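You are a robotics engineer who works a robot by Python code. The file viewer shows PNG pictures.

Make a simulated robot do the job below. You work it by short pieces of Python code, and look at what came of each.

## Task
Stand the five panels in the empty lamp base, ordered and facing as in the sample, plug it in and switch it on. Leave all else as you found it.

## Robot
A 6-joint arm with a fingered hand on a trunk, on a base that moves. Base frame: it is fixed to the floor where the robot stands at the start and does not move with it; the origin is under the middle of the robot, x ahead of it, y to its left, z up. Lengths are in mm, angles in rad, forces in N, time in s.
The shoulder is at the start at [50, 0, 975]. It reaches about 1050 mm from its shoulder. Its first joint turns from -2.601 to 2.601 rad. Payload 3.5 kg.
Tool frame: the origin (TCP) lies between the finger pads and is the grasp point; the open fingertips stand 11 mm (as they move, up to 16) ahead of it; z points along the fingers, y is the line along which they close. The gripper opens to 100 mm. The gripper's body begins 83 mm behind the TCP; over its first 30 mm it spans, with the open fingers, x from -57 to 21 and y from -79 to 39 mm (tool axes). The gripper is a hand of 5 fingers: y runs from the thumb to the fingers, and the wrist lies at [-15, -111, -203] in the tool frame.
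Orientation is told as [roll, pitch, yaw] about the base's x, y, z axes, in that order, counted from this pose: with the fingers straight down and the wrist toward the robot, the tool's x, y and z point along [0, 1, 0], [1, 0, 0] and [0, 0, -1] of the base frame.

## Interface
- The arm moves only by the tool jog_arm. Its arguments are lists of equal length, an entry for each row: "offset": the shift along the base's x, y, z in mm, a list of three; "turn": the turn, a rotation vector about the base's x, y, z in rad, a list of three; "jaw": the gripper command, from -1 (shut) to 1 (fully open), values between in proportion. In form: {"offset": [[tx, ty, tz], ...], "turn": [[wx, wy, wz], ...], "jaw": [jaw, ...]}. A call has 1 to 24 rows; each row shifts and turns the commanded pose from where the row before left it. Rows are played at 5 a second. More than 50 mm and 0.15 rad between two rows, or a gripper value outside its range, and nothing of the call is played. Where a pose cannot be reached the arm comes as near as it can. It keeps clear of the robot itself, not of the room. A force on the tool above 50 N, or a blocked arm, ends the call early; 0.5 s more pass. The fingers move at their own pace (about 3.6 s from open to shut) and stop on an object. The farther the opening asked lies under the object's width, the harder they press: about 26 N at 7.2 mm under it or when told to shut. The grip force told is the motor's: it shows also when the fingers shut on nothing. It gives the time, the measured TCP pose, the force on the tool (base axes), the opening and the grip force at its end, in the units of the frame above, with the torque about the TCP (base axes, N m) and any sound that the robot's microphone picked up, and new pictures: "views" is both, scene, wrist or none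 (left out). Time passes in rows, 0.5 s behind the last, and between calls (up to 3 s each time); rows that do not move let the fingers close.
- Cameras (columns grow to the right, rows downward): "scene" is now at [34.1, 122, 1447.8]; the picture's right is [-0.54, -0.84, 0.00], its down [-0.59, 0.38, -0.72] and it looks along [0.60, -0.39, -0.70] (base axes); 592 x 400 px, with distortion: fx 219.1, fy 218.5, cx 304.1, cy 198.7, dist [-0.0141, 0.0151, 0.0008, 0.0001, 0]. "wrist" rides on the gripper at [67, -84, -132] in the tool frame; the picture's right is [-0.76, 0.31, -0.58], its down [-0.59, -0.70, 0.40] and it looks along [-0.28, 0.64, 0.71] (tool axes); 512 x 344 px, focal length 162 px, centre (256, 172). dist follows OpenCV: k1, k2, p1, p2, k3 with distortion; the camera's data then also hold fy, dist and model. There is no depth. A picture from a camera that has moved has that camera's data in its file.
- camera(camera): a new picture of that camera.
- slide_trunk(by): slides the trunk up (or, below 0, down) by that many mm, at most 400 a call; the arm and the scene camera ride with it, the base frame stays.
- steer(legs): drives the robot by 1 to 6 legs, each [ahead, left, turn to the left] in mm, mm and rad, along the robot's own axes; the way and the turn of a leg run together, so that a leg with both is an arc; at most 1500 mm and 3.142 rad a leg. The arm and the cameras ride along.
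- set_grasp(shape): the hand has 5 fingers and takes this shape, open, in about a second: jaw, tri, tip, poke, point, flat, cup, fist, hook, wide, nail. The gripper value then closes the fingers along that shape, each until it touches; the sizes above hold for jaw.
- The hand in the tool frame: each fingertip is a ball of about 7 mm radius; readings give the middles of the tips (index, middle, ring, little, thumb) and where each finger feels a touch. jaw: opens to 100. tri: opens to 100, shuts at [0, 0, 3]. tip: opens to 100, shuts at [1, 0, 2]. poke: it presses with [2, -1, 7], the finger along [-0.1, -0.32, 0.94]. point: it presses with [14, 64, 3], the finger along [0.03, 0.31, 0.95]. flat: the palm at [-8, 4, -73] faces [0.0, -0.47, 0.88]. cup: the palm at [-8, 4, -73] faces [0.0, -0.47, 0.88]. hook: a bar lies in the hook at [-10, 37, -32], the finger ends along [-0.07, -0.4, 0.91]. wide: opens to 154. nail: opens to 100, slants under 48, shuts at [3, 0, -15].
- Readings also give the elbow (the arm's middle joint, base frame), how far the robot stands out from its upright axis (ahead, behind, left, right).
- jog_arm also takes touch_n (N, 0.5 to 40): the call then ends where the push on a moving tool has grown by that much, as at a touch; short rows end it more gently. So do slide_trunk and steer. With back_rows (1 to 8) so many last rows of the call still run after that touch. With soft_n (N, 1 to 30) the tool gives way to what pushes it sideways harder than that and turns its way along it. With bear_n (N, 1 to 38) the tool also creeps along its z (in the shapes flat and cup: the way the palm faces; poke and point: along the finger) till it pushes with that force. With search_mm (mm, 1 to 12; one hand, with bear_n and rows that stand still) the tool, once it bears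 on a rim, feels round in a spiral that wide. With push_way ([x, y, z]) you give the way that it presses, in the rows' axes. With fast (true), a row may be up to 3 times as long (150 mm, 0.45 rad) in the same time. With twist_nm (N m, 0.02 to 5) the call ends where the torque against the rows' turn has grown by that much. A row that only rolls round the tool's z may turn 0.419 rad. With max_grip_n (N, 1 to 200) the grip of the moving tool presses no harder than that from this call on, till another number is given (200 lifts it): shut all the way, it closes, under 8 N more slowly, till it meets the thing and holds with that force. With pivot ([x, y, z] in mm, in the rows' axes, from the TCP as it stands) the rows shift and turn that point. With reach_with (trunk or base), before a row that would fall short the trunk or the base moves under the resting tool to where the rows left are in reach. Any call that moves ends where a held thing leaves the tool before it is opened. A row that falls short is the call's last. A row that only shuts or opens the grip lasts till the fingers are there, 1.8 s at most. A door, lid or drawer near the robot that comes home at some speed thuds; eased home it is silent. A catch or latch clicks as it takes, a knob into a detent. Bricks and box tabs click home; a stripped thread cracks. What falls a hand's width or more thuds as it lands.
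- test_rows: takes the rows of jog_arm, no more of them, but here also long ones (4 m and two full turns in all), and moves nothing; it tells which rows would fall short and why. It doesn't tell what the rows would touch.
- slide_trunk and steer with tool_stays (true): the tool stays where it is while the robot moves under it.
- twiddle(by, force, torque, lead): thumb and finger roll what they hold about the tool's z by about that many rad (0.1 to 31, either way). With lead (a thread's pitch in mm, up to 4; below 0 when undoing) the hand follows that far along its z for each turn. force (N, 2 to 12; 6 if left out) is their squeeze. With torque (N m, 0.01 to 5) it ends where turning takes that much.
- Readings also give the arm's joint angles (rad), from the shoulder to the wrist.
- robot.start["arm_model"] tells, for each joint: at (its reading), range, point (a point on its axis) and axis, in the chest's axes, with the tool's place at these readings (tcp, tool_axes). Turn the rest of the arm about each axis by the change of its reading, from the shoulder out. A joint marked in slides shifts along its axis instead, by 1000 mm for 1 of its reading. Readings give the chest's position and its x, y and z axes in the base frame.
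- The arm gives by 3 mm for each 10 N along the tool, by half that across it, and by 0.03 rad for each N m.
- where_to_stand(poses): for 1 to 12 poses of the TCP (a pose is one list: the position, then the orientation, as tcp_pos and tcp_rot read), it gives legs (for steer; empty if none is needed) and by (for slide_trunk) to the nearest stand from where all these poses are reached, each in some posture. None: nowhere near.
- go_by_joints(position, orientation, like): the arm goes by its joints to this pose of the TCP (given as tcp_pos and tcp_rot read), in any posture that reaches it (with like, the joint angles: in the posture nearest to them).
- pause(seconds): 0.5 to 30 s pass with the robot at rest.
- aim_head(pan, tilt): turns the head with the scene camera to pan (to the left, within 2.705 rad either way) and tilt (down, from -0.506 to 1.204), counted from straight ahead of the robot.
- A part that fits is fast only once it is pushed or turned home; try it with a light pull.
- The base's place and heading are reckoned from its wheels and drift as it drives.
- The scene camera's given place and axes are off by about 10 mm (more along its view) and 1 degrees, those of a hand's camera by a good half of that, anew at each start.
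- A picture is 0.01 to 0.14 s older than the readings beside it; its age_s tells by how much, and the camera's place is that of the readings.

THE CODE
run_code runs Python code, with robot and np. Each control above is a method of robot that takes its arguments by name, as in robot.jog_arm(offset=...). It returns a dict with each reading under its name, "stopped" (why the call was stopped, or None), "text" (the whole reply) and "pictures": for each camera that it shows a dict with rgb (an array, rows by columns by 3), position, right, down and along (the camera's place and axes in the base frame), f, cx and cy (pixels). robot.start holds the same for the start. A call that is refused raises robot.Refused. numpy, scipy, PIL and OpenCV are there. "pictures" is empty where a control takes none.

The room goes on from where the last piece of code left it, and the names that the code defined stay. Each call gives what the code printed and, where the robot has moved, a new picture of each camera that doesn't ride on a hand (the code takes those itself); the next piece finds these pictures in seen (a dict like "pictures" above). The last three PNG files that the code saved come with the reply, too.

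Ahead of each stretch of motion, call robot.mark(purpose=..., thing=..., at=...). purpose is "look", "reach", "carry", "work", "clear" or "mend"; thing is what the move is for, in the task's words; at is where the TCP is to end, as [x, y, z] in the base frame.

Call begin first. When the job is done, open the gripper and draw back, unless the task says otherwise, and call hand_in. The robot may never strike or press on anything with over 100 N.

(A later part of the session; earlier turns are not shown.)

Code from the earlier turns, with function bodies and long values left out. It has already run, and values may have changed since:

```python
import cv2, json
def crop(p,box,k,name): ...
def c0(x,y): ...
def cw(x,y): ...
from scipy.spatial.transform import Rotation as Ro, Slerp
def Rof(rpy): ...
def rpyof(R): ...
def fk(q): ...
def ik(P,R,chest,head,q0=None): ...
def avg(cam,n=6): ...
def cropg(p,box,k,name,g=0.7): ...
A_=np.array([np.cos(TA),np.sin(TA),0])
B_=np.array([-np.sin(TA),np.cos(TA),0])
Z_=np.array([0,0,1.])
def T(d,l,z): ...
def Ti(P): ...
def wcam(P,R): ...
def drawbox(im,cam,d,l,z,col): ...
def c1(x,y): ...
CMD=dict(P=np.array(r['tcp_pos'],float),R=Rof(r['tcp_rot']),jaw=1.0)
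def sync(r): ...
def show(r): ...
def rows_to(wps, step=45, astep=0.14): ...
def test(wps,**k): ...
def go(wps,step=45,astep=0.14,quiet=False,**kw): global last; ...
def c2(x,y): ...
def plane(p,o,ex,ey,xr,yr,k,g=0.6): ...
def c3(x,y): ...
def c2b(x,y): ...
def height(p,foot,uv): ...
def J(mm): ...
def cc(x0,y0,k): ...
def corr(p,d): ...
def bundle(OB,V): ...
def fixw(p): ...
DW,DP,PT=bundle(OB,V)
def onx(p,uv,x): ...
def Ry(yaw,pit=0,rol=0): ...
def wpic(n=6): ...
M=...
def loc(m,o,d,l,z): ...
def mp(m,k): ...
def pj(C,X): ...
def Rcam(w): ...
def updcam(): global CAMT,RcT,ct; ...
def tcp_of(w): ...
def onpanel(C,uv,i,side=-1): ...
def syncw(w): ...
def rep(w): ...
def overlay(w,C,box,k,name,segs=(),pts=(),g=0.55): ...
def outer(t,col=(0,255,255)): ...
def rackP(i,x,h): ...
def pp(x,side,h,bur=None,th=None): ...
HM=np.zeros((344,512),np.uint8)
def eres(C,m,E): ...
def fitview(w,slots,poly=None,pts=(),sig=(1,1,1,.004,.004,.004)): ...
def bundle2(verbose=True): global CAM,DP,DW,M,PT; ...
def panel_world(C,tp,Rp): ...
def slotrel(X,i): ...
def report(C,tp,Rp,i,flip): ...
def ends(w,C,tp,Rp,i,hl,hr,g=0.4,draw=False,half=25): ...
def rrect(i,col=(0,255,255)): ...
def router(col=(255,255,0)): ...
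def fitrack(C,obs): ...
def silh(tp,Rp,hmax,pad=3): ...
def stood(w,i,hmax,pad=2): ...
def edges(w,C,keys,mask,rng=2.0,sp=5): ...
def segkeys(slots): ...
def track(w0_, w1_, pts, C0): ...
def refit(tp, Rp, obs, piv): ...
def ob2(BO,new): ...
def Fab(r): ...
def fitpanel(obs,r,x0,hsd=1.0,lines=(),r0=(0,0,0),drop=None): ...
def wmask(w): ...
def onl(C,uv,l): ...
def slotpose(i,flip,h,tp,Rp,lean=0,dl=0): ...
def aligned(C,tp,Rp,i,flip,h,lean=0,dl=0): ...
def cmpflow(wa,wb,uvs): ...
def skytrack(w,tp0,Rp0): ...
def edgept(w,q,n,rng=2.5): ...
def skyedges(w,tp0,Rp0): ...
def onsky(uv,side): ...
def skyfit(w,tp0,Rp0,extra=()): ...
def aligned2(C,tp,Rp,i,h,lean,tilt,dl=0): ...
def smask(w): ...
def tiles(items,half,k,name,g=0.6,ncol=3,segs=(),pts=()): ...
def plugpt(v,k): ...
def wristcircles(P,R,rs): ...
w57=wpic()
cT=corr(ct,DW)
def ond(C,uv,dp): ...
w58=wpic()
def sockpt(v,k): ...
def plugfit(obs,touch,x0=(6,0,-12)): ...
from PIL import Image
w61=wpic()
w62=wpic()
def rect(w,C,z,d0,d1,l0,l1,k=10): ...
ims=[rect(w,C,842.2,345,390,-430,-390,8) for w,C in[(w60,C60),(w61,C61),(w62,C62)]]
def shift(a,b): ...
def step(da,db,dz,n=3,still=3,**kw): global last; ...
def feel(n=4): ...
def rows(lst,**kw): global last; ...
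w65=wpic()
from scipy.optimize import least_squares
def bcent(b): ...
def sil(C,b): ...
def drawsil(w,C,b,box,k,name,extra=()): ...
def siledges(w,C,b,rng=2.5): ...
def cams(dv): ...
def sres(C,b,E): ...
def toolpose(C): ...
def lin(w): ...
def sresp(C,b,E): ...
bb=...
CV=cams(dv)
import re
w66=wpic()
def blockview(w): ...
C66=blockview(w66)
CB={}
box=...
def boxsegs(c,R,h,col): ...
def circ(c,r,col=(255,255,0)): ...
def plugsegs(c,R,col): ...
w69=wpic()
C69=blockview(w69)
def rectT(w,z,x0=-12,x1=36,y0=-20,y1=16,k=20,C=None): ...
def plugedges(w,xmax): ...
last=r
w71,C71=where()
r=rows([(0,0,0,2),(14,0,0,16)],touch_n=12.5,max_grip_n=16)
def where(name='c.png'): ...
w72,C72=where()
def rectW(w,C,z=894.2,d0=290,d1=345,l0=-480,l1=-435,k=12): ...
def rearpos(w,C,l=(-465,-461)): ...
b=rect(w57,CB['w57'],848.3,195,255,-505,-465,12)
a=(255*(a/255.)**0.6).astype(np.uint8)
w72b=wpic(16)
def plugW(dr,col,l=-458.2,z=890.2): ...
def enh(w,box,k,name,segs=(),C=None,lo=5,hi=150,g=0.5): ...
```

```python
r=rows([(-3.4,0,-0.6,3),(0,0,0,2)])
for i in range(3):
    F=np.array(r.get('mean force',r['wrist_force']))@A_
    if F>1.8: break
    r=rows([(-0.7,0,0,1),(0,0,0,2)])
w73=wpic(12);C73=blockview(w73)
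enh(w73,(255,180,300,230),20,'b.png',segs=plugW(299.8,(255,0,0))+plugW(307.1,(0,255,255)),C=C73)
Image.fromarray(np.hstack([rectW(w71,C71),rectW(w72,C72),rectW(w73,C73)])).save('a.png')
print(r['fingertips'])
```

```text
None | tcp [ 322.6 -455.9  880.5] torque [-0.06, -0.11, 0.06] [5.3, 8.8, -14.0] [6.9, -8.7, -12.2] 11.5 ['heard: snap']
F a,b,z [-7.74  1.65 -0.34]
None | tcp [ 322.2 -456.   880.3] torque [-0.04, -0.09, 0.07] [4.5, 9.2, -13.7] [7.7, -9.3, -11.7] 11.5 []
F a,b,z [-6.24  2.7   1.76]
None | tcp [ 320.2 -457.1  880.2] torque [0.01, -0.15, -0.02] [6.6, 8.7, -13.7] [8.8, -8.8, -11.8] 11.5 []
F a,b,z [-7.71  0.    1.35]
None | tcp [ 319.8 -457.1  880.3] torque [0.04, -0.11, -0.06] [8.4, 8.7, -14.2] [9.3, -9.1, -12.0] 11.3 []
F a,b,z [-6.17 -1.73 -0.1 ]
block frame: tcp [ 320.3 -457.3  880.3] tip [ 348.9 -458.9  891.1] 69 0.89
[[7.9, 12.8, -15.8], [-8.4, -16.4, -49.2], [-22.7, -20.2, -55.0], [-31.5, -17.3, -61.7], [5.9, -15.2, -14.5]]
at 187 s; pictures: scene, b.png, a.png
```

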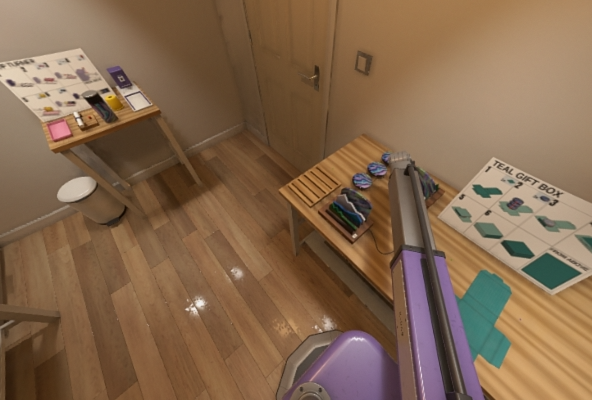

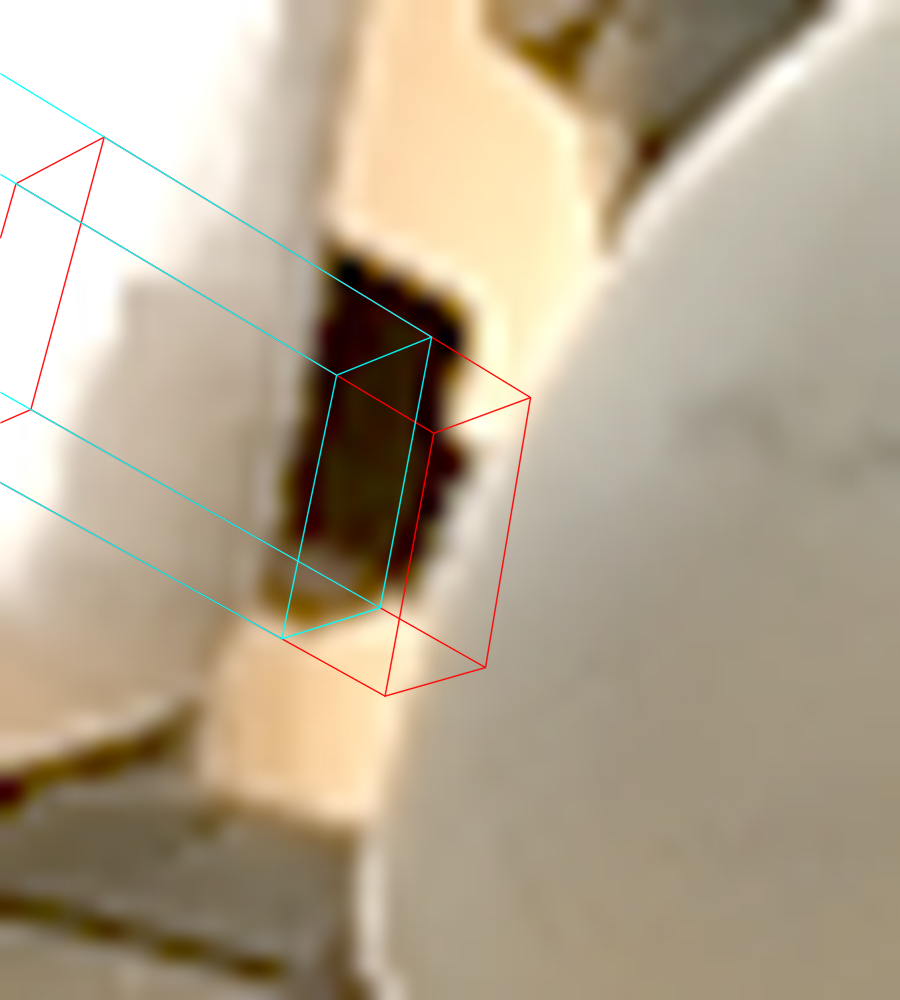

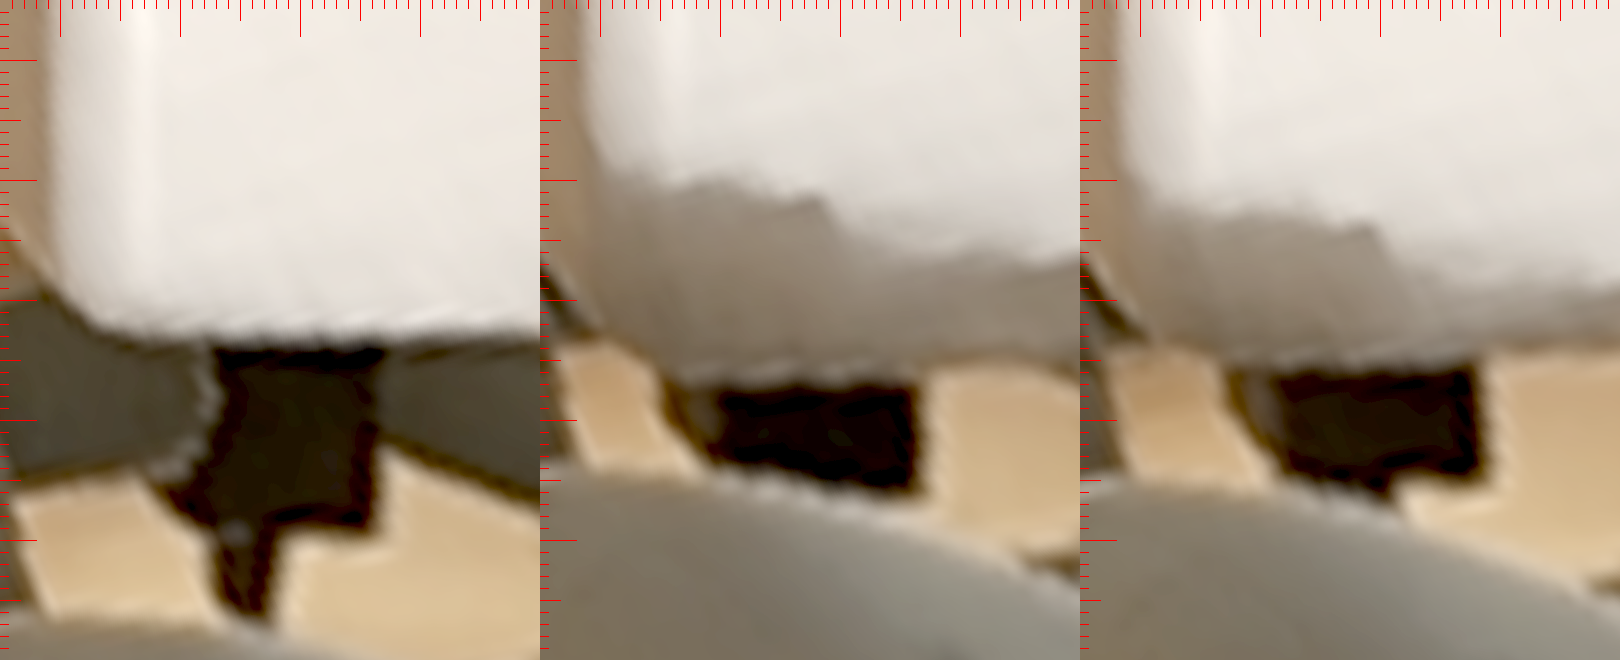

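```python
print(last['text'])
overlay(w73,C73,(0,0,512,344),2.6,'a.png',g=0.6)
overlay(w71,C71,(0,0,512,344),2.6,'b.png',g=0.6)
s=avg('scene'); crop(s,(340,130,480,260),7,'c.png')
```

```text
time_s: 187.3
tcp_pos: [803.4, -222.5, 880.3]
tcp_rot: [-0.003, 0.037, -1.901]
wrist_force: [-6.1, -1.4, -0.2]
mean force: [-6.4, -0.35, -0.1]
wrist_torque: [0.04, -0.11, -0.06]
finger_gap: 11.3
finger_force: 16.2
shape: nail
fingertips: [[7.9, 12.8, -15.8], [-8.4, -16.4, -49.2], [-22.7, -20.2, -55.0], [-31.5, -17.3, -61.7], [5.9, -15.2, -14.5]]
touch: [[8.4, 8.7, -14.2], -, -, -, [9.3, -9.1, -12.0]]
joint angles: [-0.646, 1.41, 0.0, 0.29, -0.44, -1.834, 2.309]
elbow: [735.5, -164.1, 1104.0]
joints allow a turn about the tool's z of: [0.524, -4.712]
trunk travel left (down, up): [-706.0, 4.0]
robot x, y, heading: [80.4, -425.7, -0.215]
stands out: [757.0, 338.0, 522.0, 310.0]
chest position: [83.7, -428.3, 1210.6]
chest axes: [[0.9774, -0.2115, -0.0002], [0.2115, 0.9774, -0.0015], [0.0006, 0.0015, 1.0]]
head pan, tilt: [0.848, 0.948]
at 187 s; pictures: a.png, b.png, c.png
```

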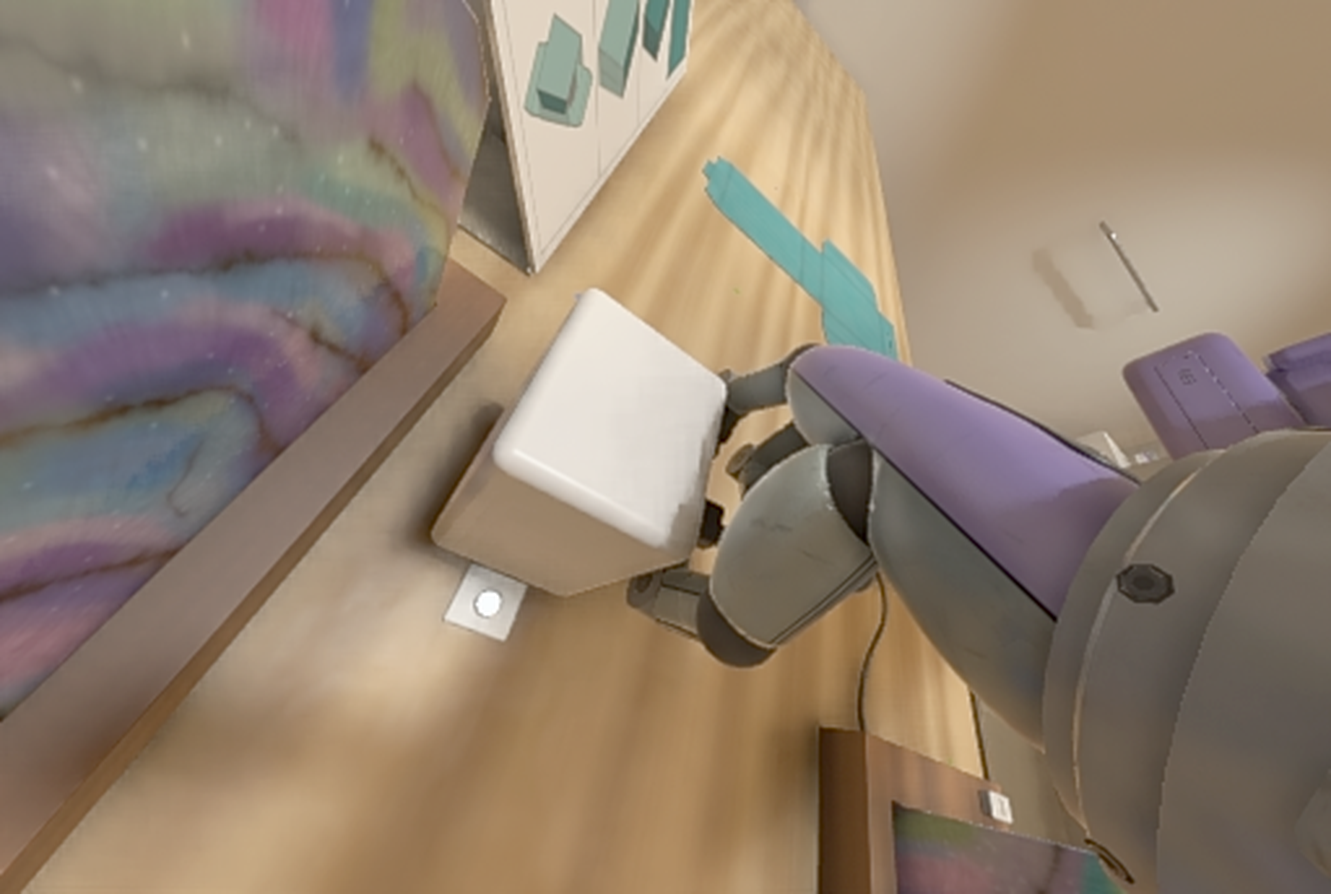

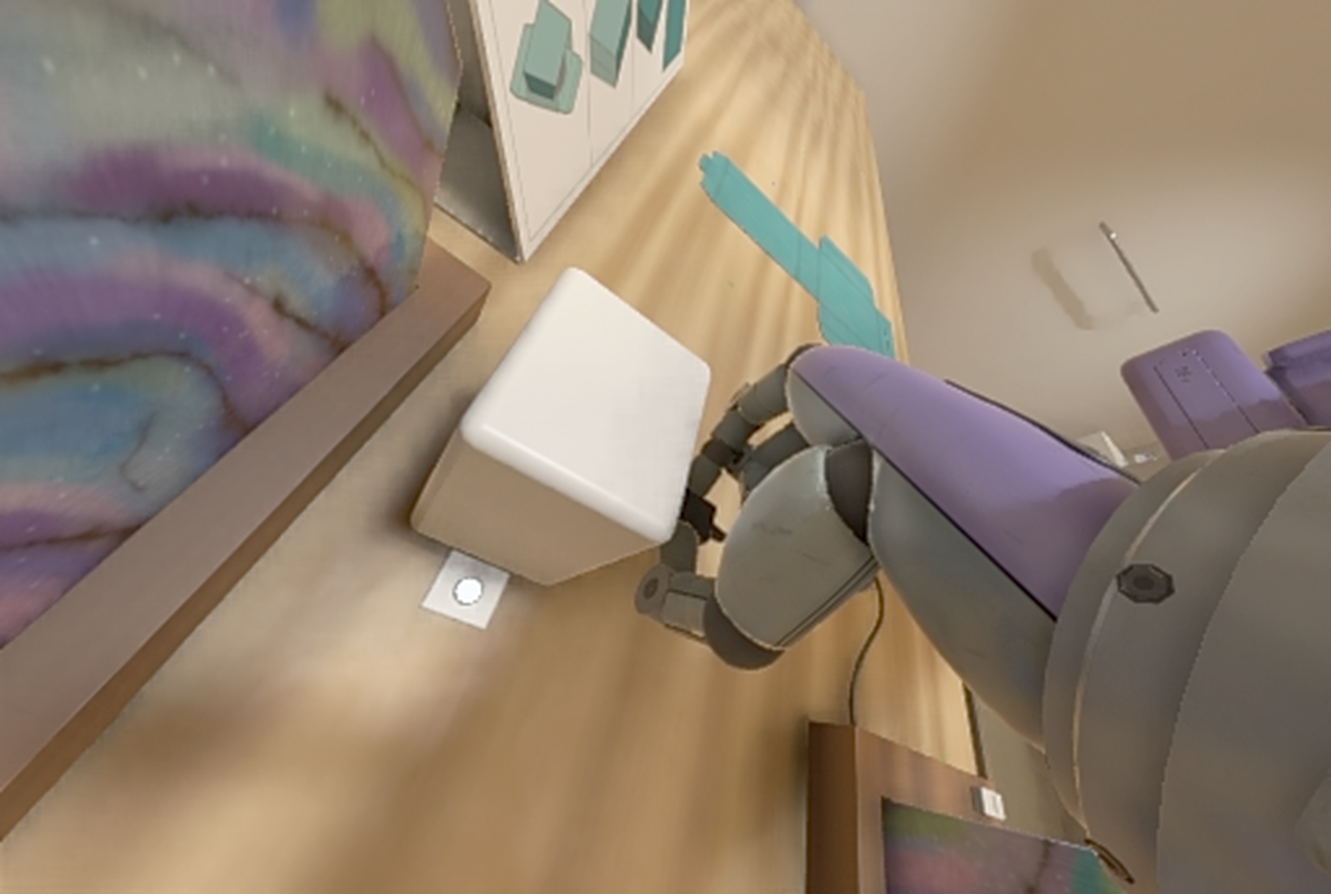

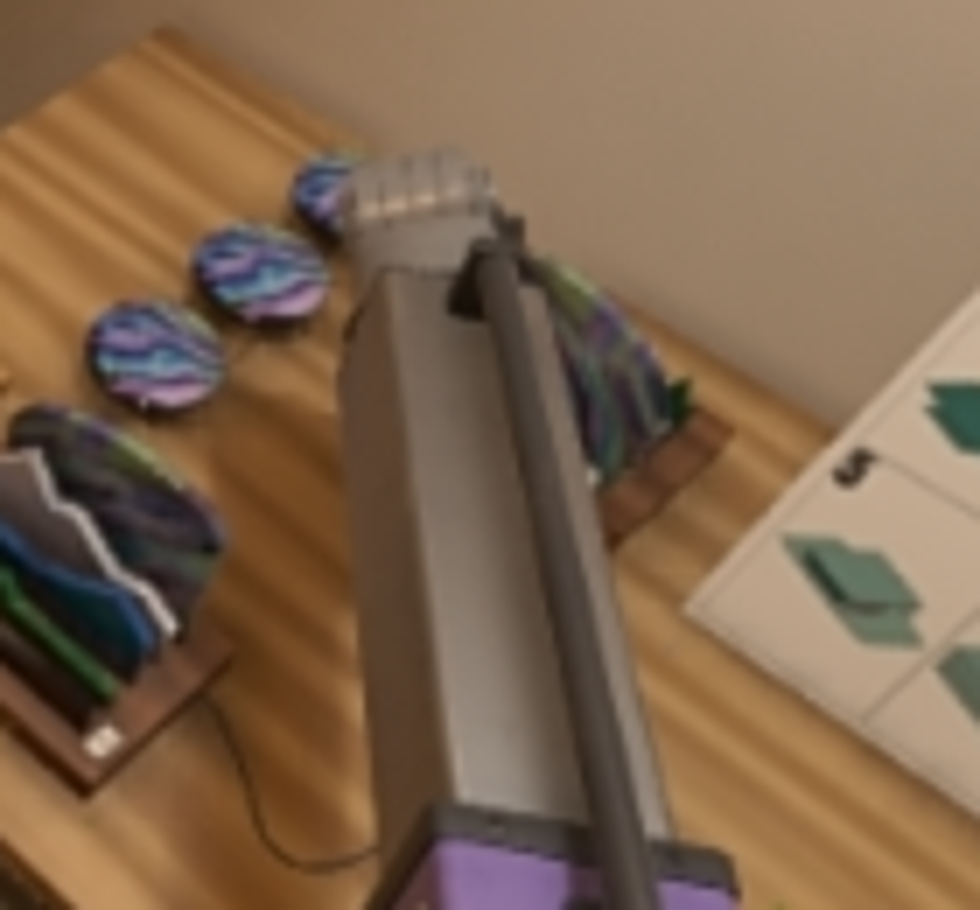

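```python
r=rows([(0,0,0,5)],max_grip_n=8)
print(r['fingertips'],r['finger_force'])
w74=wpic(12);rep(w74);C74=corr(w74,DW)
c,t=shift(ims[0][:,:200],rect(w74,C74,842.2,345,390,-430,-390,8)[:,:200]);print(c,-t/8)
C74=blockview(w74)
enh(w74,(255,180,300,230),20,'b.png',segs=plugW(299.8,(255,0,0))+plugW(307.1,(0,255,255)),C=C74)
drawsil(w74,C74,bb,(150,95,310,255),6,'a.png',[e[1] for e in siledges(w74,C74,bb,1.5)])
```

```text
None | tcp [ 321.9 -457.9  880.5] torque [0.01, -0.04, 0.05] [2.8, 8.0, -13.9] [5.3, -9.2, -14.2] 11.6 []
F a,b,z [-3.64 -0.27  0.29]
[[3.1, 12.8, -14.4], [-8.4, -16.4, -49.2], [-22.7, -20.2, -55.0], [-31.5, -17.3, -61.7], [5.1, -15.1, -15.4]] 8.2
tcp [ 320.8 -457.8  880. ] rpy [-0.0048, 0.0362, 4.6026]
0.8375079789148593 [-0.37  -0.205]
block frame: tcp [ 320.9 -457.   879.6] tip [ 349.5 -458.6  890.3] 62 0.54
at 188 s; pictures: scene, b.png, a.png
```

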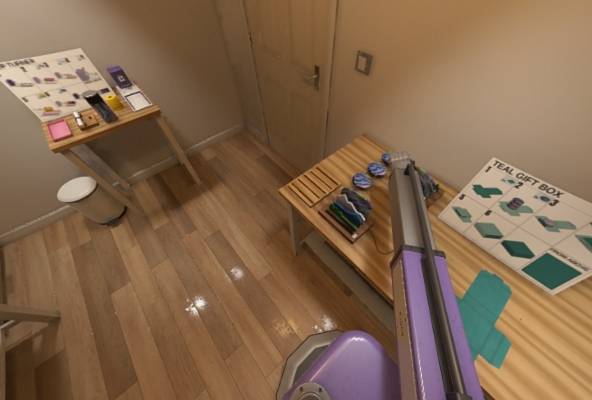

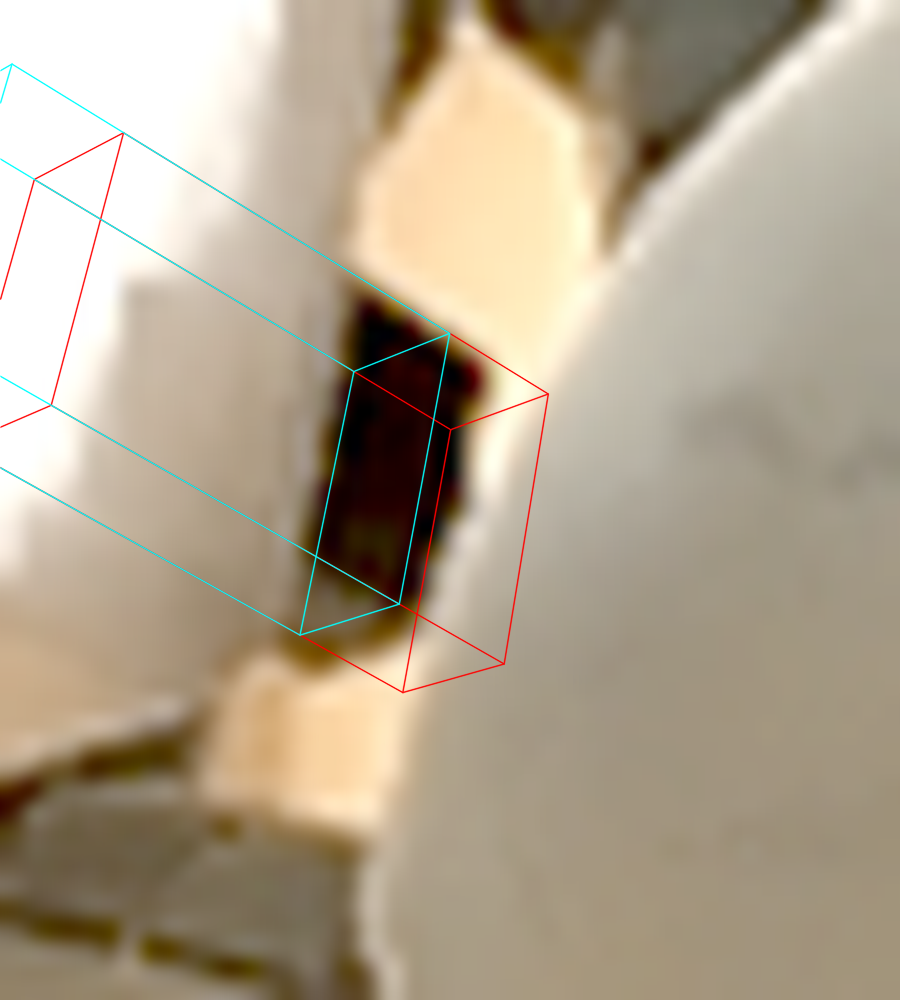

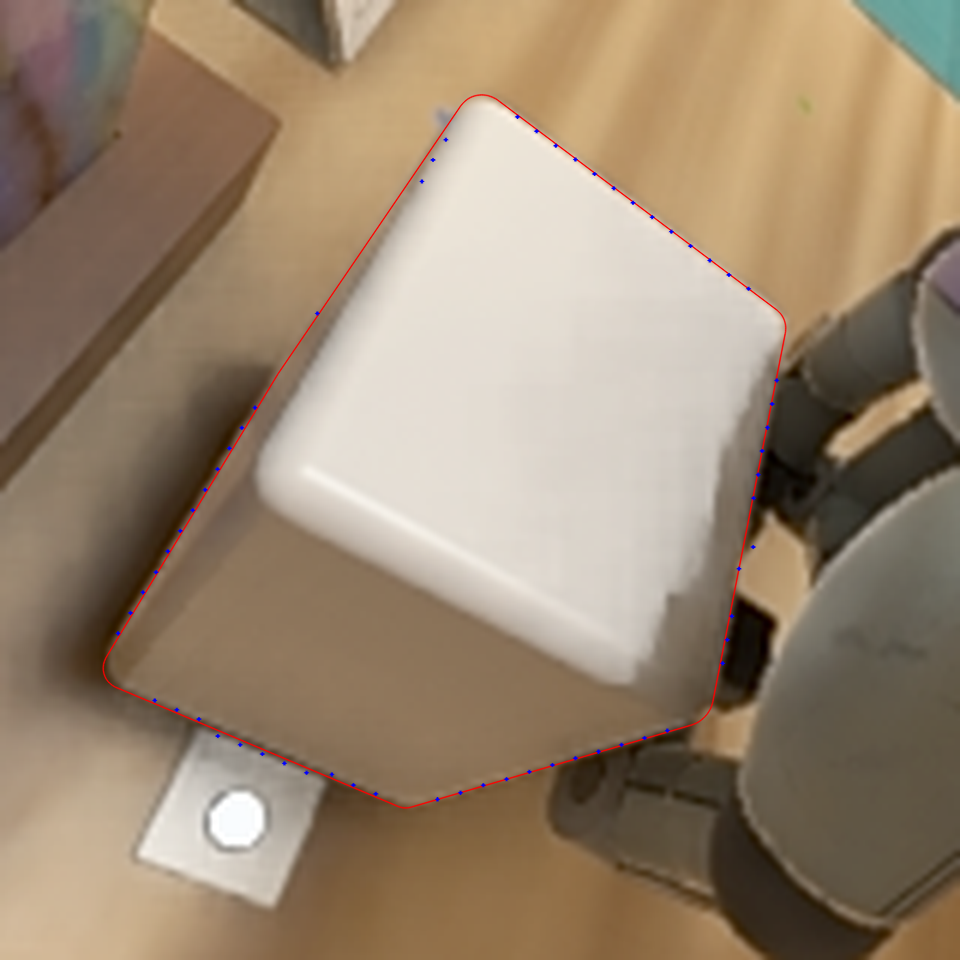

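```python
r=rows([(-5,0,0,8)],touch_n=7)
print(r['fingertips'],r['finger_force'])
w75=wpic(12);C75=blockview(w75)
enh(w75,(255,180,300,230),20,'b.png',segs=plugW(299.8,(255,0,0))+plugW(307.1,(0,255,255)),C=C75)
Image.fromarray(np.hstack([rectW(w73,C73),rectW(w74,C74),rectW(w75,C75)])).save('a.png')
```

```text
None | tcp [ 320.4 -456.5  878.5] torque [0.0, 0.07, 0.01] [2.8, 9.0, -14.0] [5.1, -9.4, -14.5] 11.6 []
F a,b,z [ 5.99 -0.21 -0.6 ]
[[3.1, 12.8, -14.4], [-8.4, -16.4, -49.2], [-22.7, -20.2, -55.0], [-31.5, -17.3, -61.7], [5.1, -15.1, -15.4]] 8.5
block frame: tcp [ 319.7 -456.6  878.9] tip [ 348.4 -458.2  889.5] 69 0.79
at 190 s; pictures: scene, b.png, a.png
```

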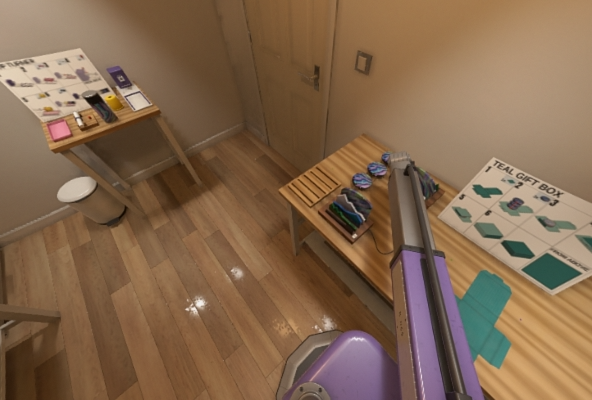

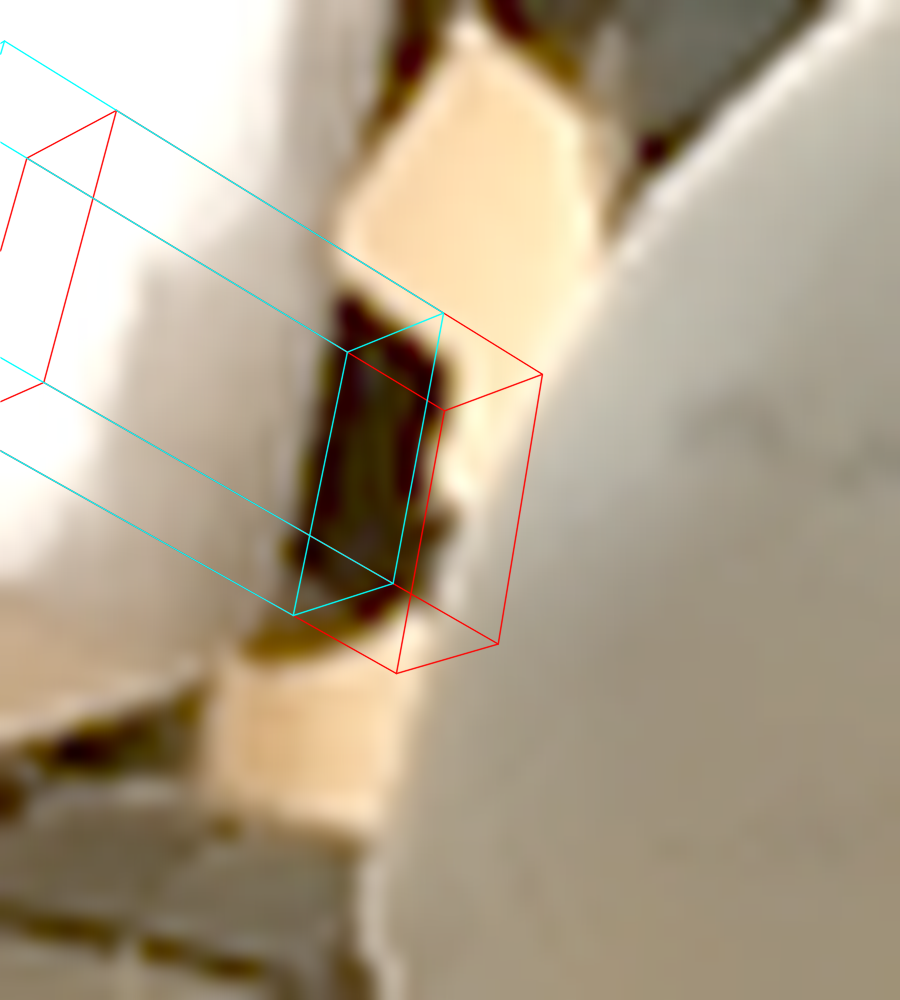

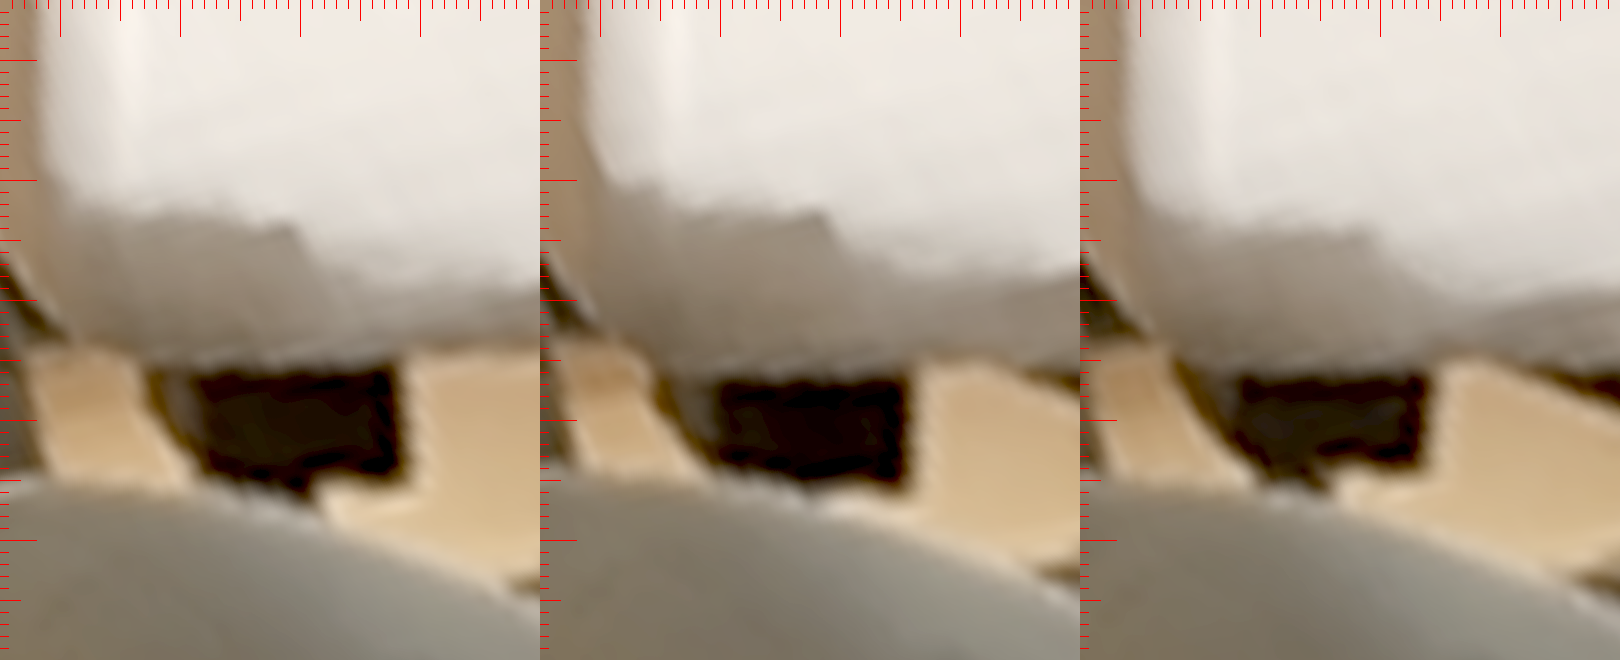

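```python
SW=T(61.5,-406.5,874.5);cand=[]
for nme,w in list(globals().items()):
    if re.fullmatch(r'w\d+[a-z]?',nme) and isinstance(w,dict) and 'rgb' in w and w['rgb'].shape[1]==512:
        C=globals().get('C'+nme[1:]);C=C if isinstance(C,dict) and 'along' in C else corr(w,DW);d=SW-C['position']
        if d@C['along']<=0: continue
        uv=pj(C,SW)
        if not(20<uv[0]<492 and 20<uv[1]<324) or HM[int(uv[1]),int(uv[0])]: continue
        a=pj(C,SW+A_)-uv;b=pj(C,SW+B_)-uv;cand.append((round(abs(a[0]*b[1]-a[1]*b[0]),2),nme,uv.round(),Ti(C['position']),C))
cand.sort(key=lambda c:-c[0]);print(*[c[:4] for c in cand[:16]],sep='\n')
tl=[]
for ar,nme,uv,_,C in cand[:12]:
    u,v=uv.astype(int);a=(255*(globals()[nme]['rgb']/255.)**0.8).astype(np.uint8);im=Image.fromarray(a).crop((u-26,v-26,u+26,v+26)).resize((364,364),Image.LANCZOS);tl.append(np.array(im))
while len(tl)%4: tl.append(np.zeros_like(tl[0]))
Image.fromarray(np.vstack([np.hstack(tl[i:i+4]) for i in range(0,len(tl),4)])).save('a.png')
```

```text
(np.float64(0.75), 'w14', array([215., 169.]), array([ 167.6, -414.7, 1013.4]))
(np.float64(0.75), 'w15', array([215., 169.]), array([ 167.3, -414.6, 1012.9]))
(np.float64(0.72), 'w13', array([212., 171.]), array([ 168. , -413.1, 1020.5]))
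(np.float64(0.72), 'w16', array([169., 198.]), array([ 135.9, -418. , 1089.2]))
(np.float64(0.71), 'w12', array([211., 173.]), array([ 167.7, -413.4, 1024.1]))
(np.float64(0.7), 'w11', array([209., 175.]), array([ 167.7, -413.2, 1028.8]))
(np.float64(0.66), 'w10', array([211., 175.]), array([ 172.1, -409.2, 1029.2]))
(np.float64(0.59), 'w56', array([199., 308.]), array([  59.5, -283.2, 1169.3]))
(np.float64(0.57), 'w55', array([234., 306.]), array([  64. , -251.6, 1124.3]))
(np.float64(0.56), 'w45', array([230., 312.]), array([  73.6, -245. , 1136.1]))
(np.float64(0.56), 'w48', array([230., 312.]), array([  74.4, -244.6, 1135.5]))
(np.float64(0.56), 'w49', array([230., 312.]), array([  73.9, -244.9, 1135.6]))
(np.float64(0.56), 'w54', array([234., 305.]), array([  63.2, -251.1, 1125.7]))
(np.float64(0.55), 'w46', array([230., 312.]), array([  74.3, -244.2, 1137.1]))
(np.float64(0.55), 'w47', array([230., 312.]), array([  74.1, -244. , 1136.6]))
(np.float64(0.53), 'w51', array([227., 305.]), array([  79.6, -252.9, 1143.9]))
at 190 s; pictures: a.png
```

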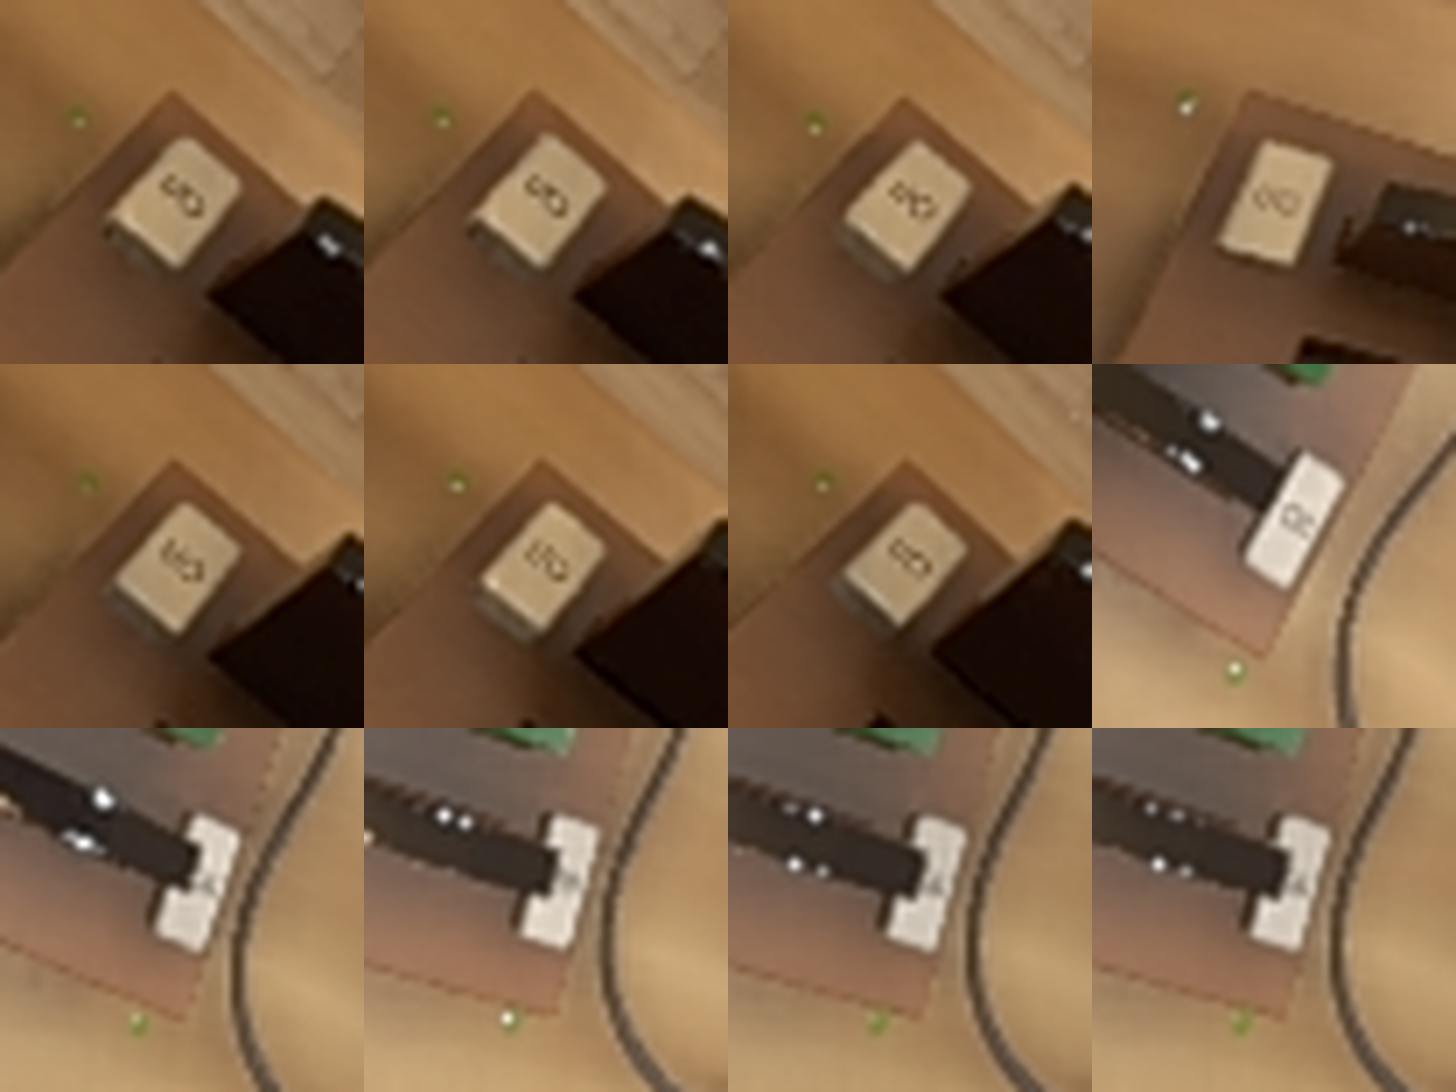

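```python
cd={c[1]:c for c in cand}
obs={'w14':[(185,135),(243,185),(180,268),(115,208)],'w16':[(176,138),(243,158),(205,268),(125,243)],'w56':[(196,226),(153,191),(213,88),(253,119)],'w55':[(203,225),(158,207),(198,85),(240,102)],'w45':[(204,222),(158,209),(191,86),(235,97)]}
SWC=[]
for i,nm in enumerate(['front-right','front-left','back-left','back-right']):
    L=[(cd[n][4],cd[n][2].astype(int)-26+(np.array(o[i])+.5)/7-.5) for n,o in obs.items()]
    o=least_squares(lambda X:np.ravel([pj(C,X)-uv for C,uv in L]),SW);SWC.append(o.x);print(nm,Ti(o.x),o.fun.round(1))
uv=pj(C75,SW).round().astype(int)
overlay(w75,C75,(uv[0]-25,uv[1]-25,uv[0]+25,uv[1]+25),16,'a.png',pts=SWC,g=0.8)
uv=pj(CV[1],SW).round().astype(int)
overlay(w61,CV[1],(uv[0]-25,uv[1]-25,uv[0]+25,uv[1]+25),16,'b.png',pts=SWC,g=0.8)
print({k:round(float(v),3) for k,v in M.items()})
```

```text
front-right [  56.8 -410.9  878.3] [ 0.4 -0.2 -0.4  0.6 -0.2  0.1 -0.2  0.1  0.1  0. ]
front-left [  56.7 -399.6  878.6] [ 0.4 -0.2 -0.4  0.8 -0.2  1.  -0.2 -0.4  0.1 -0.2]
back-left [  76.1 -398.9  878.8] [ 0.4  0.4 -0.6  0.1 -0.3  0.2  0.   0.1  0.3  0.1]
back-right [  76.2 -410.8  878.6] [ 0.   1.   0.   0.7  0.  -0.1  0.4  0.9  0.5  0.8]
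{'bd': 110.016, 'bl': -316.749, 'bz': 869.906, 'by': 0.015, 'bD': 65.964, 'bL': 99.691, 'sL': 75.536, 'sW': 4.225, 'sp': 22.052, 'tz': 842.292, 'sdep': 9.564, 'rd': 129.671, 'rl': -94.283, 'rz': 857.684, 'ry': 0.015, 'rD': 100.132, 'rL': 82.822, 'qL': 76.584, 'qW': 4.517, 'qp': 40.073}
at 190 s; pictures: a.png, b.png
```

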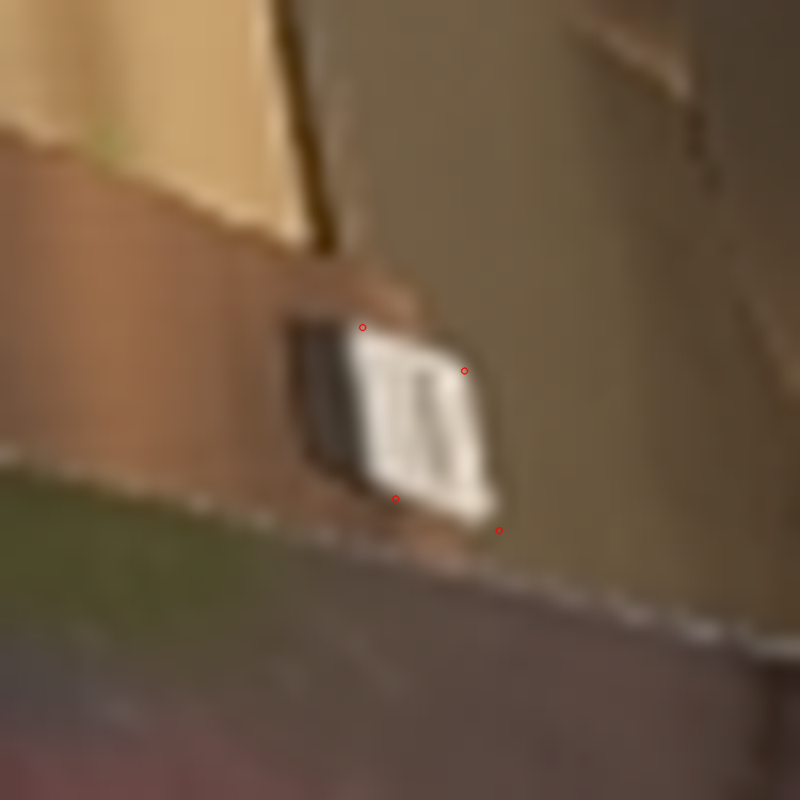

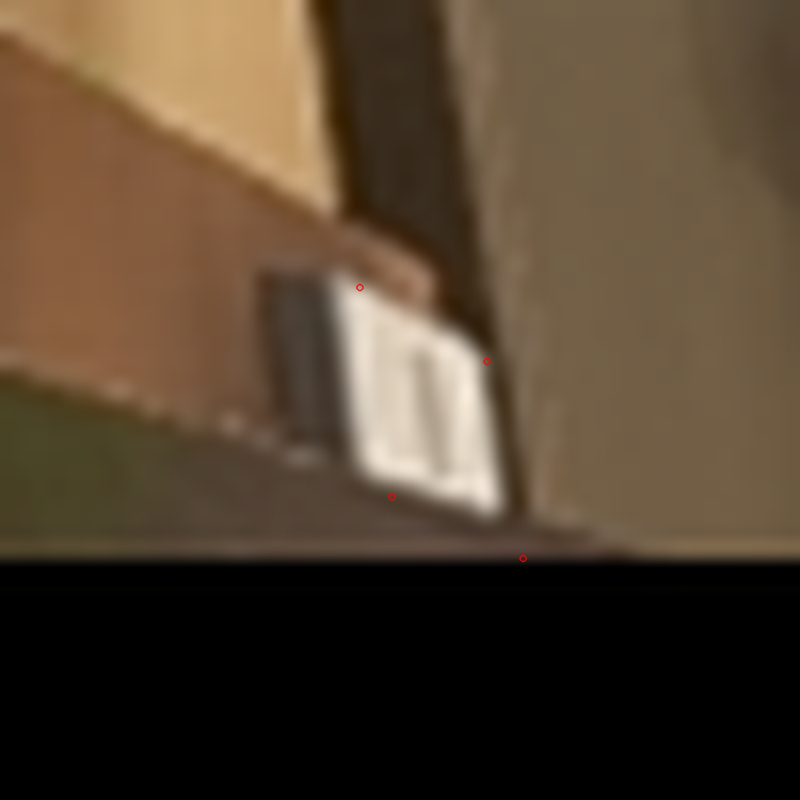

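```python
sync(last)
BT=np.mean(SWC,0);print(Ti(BT))
RS=Ro.from_rotvec(0.15*A_).as_matrix()@Ry(-np.pi/4)
press=np.array([2,-1,7.]);fd=np.array([-0.1,-0.32,0.94]);ball=press-7*fd
print('finger dir',[(RS@fd)@v for v in(A_,B_,Z_)])
PB=T(66.4,-406,878.6+7)-RS@ball;print('TCP at touch',Ti(PB))
from scipy.spatial.transform import Slerp
sl=Slerp([0,1],Ro.from_matrix([CMD['R'],RS]));Rm=lambda t:sl(t).as_matrix()
P0=CMD['P']
wpsS=[(P0-6*A_+25*Z_,None,J(36),13),(T(270,-468,945),Rm(0.1),J(36)),(T(180,-485,958),Rm(0.45),J(36)),(T(100,-462,950),Rm(0.8),J(36)),(PB+40*Z_-6*B_,RS,J(36))]
print(test(wpsS+[(PB-5*Z_,RS,-1)]))
HP=np.array([[x,y,z] for x in(-57,-20,23) for y,z in[(-55,-25),(-60,-60),(-79,-83),(-79,-113),(-130,-150),(45,-30),(45,-80)]]+[[10,-32,-8],[10,32,-8]]+[[70+i,-91+j,-136+k] for i in(-22,22) for j in(-22,22) for k in(-22,22)],float)
boxes={'sky':((149,-393,860),(159,-240,998)),'white':((127,-393,860),(137,-240,978)),'blue':((105,-393,860),(115,-240,950)),'green':((83,-393,860),(93,-240,932)),'black':((61,-393,860),(71,-240,905))}
P,R=CMD['P'],CMD['R'];best={}
for wi,wp in enumerate(wpsS+[(PB-4*Z_,RS,-1)]):
    P1,R1=wp[0],(R if wp[1] is None else wp[1]);s2=Slerp([0,1],Ro.from_matrix([R,R1]))
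    for t in np.linspace(0,1,12):
        X=(P+(P1-P)*t)+HP@s2(t).as_matrix().T;Xt=np.array([Ti(x) for x in X])
        for k,(lo,hi) in boxes.items():
            d=np.linalg.norm(np.maximum(0,np.maximum(np.array(lo)-Xt,Xt-np.array(hi))),axis=1)
            if wi==5: d[21:23]=999
            if d.min()<best.get(k,(999,))[0]: best[k]=(round(d.min(),1),wi,round(t,2),HP[d.argmin()])
    P,R=P1,R1
print(best)
```

```text
[  66.4 -405.1  878.6]
finger dir [np.float64(-0.2969848480983501), np.float64(0.29428852606011896), np.float64(-0.906197695555094)]
TCP at touch [  63.6 -407.1  885.9]
14 rows: every row is in reach
fingertips at the last pose, as now bent (base frame): [[570.0, -129.0, 894.0], [544.0, -116.0, 931.0], [529.0, -121.0, 935.0], [523.0, -130.0, 941.0], [556.0, -105.0, 898.0]]
None
{'sky': (np.float64(26.2), 3, np.float64(0.45), array([ 23., -55., -25.])), 'white': (np.float64(22.5), 3, np.float64(0.64), array([ 23., -55., -25.])), 'blue': (np.float64(33.9), 5, np.float64(1.0), array([ 23.,  45., -30.])), 'green': (np.float64(26.2), 4, np.float64(0.64), array([ 10., -32.,  -8.])), 'black': (np.float64(22.3), 5, np.float64(1.0), array([ 23., -55., -25.]))}
at 190 s; pictures: scene
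```

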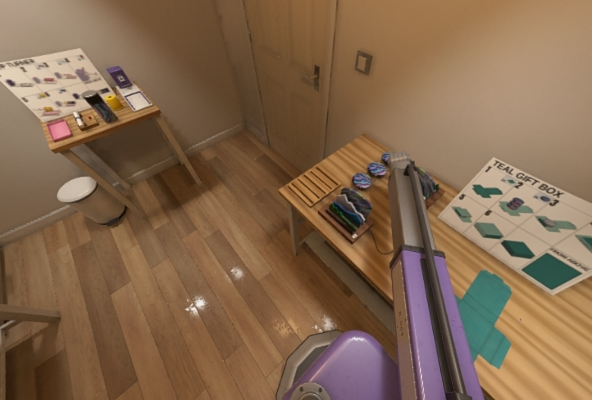

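```python
robot.mark(purpose='clear',thing='plug',at=T(215,-478,950).tolist())
r=go([(P0+1.5*A_+0.7*Z_,None,J(36)),(None,None,J(36))],quiet=True);Fab(r);print(r['stopped'],r['finger_gap'],r['touch'],r.get('heard'))
assert r['finger_gap']>26
r=go([(P0-7*A_+25*Z_,None,J(36),13),(T(270,-468,935),Rm(0.1),J(36)),(T(215,-478,950),Rm(0.3),J(36))],quiet=True);Fab(r);print(r['stopped'],r['finger_gap'],r['touch'],r.get('heard'))
w76=wpic(12);rep(w76);C76=blockview(w76)
overlay(w76,C76,(0,0,512,344),2.5,'a.png',g=0.7)
uv=pj(C76,T(325,-458,890)).round().astype(int);box=(uv[0]-35,uv[1]-30,uv[0]+35,uv[1]+30)
overlay(w76,C76,box,14,'b.png',g=0.7);overlay(w76,C76,box,14,'c.png',segs=plugW(307.1,(0,255,255)),g=0.7)
```

```text
F a,b,z [-0.39 -0.09  0.5 ]
Traceback (most recent call last):
  File "code136", line 2, in <module>
    r=go([(P0+1.5*A_+0.7*Z_,None,J(36)),(None,None,J(36))],quiet=True);Fab(r);print(r['stopped'],r['finger_gap'],r['touch'],r.get('heard'))
                                                                                                                 ~^^^^^^^^^
KeyError: 'touch'
at 191 s; pictures: scene
```

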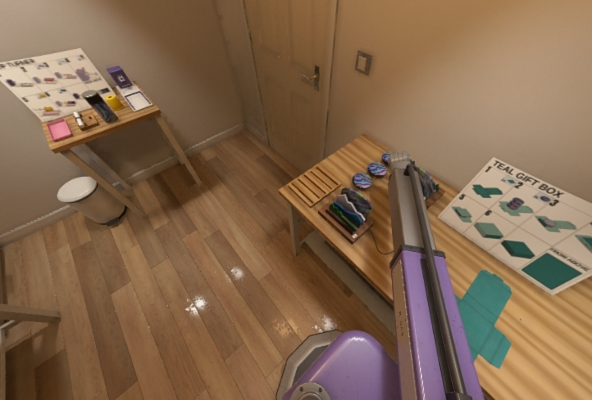

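```python
print(r['stopped'],r['finger_gap'],r.get('touch'),r.get('heard'))
assert r['finger_gap']>26
r=go([(P0-7*A_+25*Z_,None,J(36),13),(T(270,-468,935),Rm(0.1),J(36)),(T(215,-478,950),Rm(0.3),J(36))],quiet=True);Fab(r);print(r['stopped'],r['finger_gap'],r.get('touch'),r.get('heard'))
w76=wpic(12);rep(w76);C76=corr(w76,DW)
try: C76=blockview(w76)
except Exception as e: print(e)
overlay(w76,C76,(0,0,512,344),2.5,'a.png',g=0.7)
uv=pj(C76,T(325,-458,890)).round().astype(int);box=(uv[0]-35,uv[1]-30,uv[0]+35,uv[1]+30)
overlay(w76,C76,box,14,'b.png',g=0.7);overlay(w76,C76,box,14,'c.png',segs=plugW(307.1,(0,255,255)),g=0.7)
```

```text
None 16.3 None None
Traceback (most recent call last):
  File "code137", line 2, in <module>
    assert r['finger_gap']>26
           ^^^^^^^^^^^^^^^^^^
AssertionError
at 191 s; pictures: none, as the robot has not moved
```

```python
w=wpic(6);overlay(w,cT,(208,135,318,250),8,'a.png',g=0.6);print(r['text'][:600],J(36))
```

```text
time_s: 191.3
tcp_pos: [803.0, -222.2, 879.4]
tcp_rot: [-0.005, 0.035, -1.899]
wrist_force: [-0.4, 0.0, 0.5]
wrist_torque: [0.01, 0.01, -0.01]
finger_gap: 16.3
finger_force: 0.0
shape: nail
fingertips: [[2.8, 15.5, -14.5], [-8.4, -16.4, -49.2], [-22.8, -20.0, -54.3], [-31.5, -17.3, -61.7], [6.1, -16.8, -15.3]]
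joint angles: [-0.646, 1.41, 0.0, 0.29, -0.44, -1.836, 2.307]
elbow: [731.2, -162.8, 1102.2]
joints allow a turn about the tool's z of: [0.524, -4.887]
trunk travel left (down, up): [-706.0, 4.0]
robot x, y, heading: [80.3, -425.6, -0.215]
stands out: [757.0, 338.0, 523.0, 310.0]
chest p -0.28
at 192 s; pictures: a.png
```

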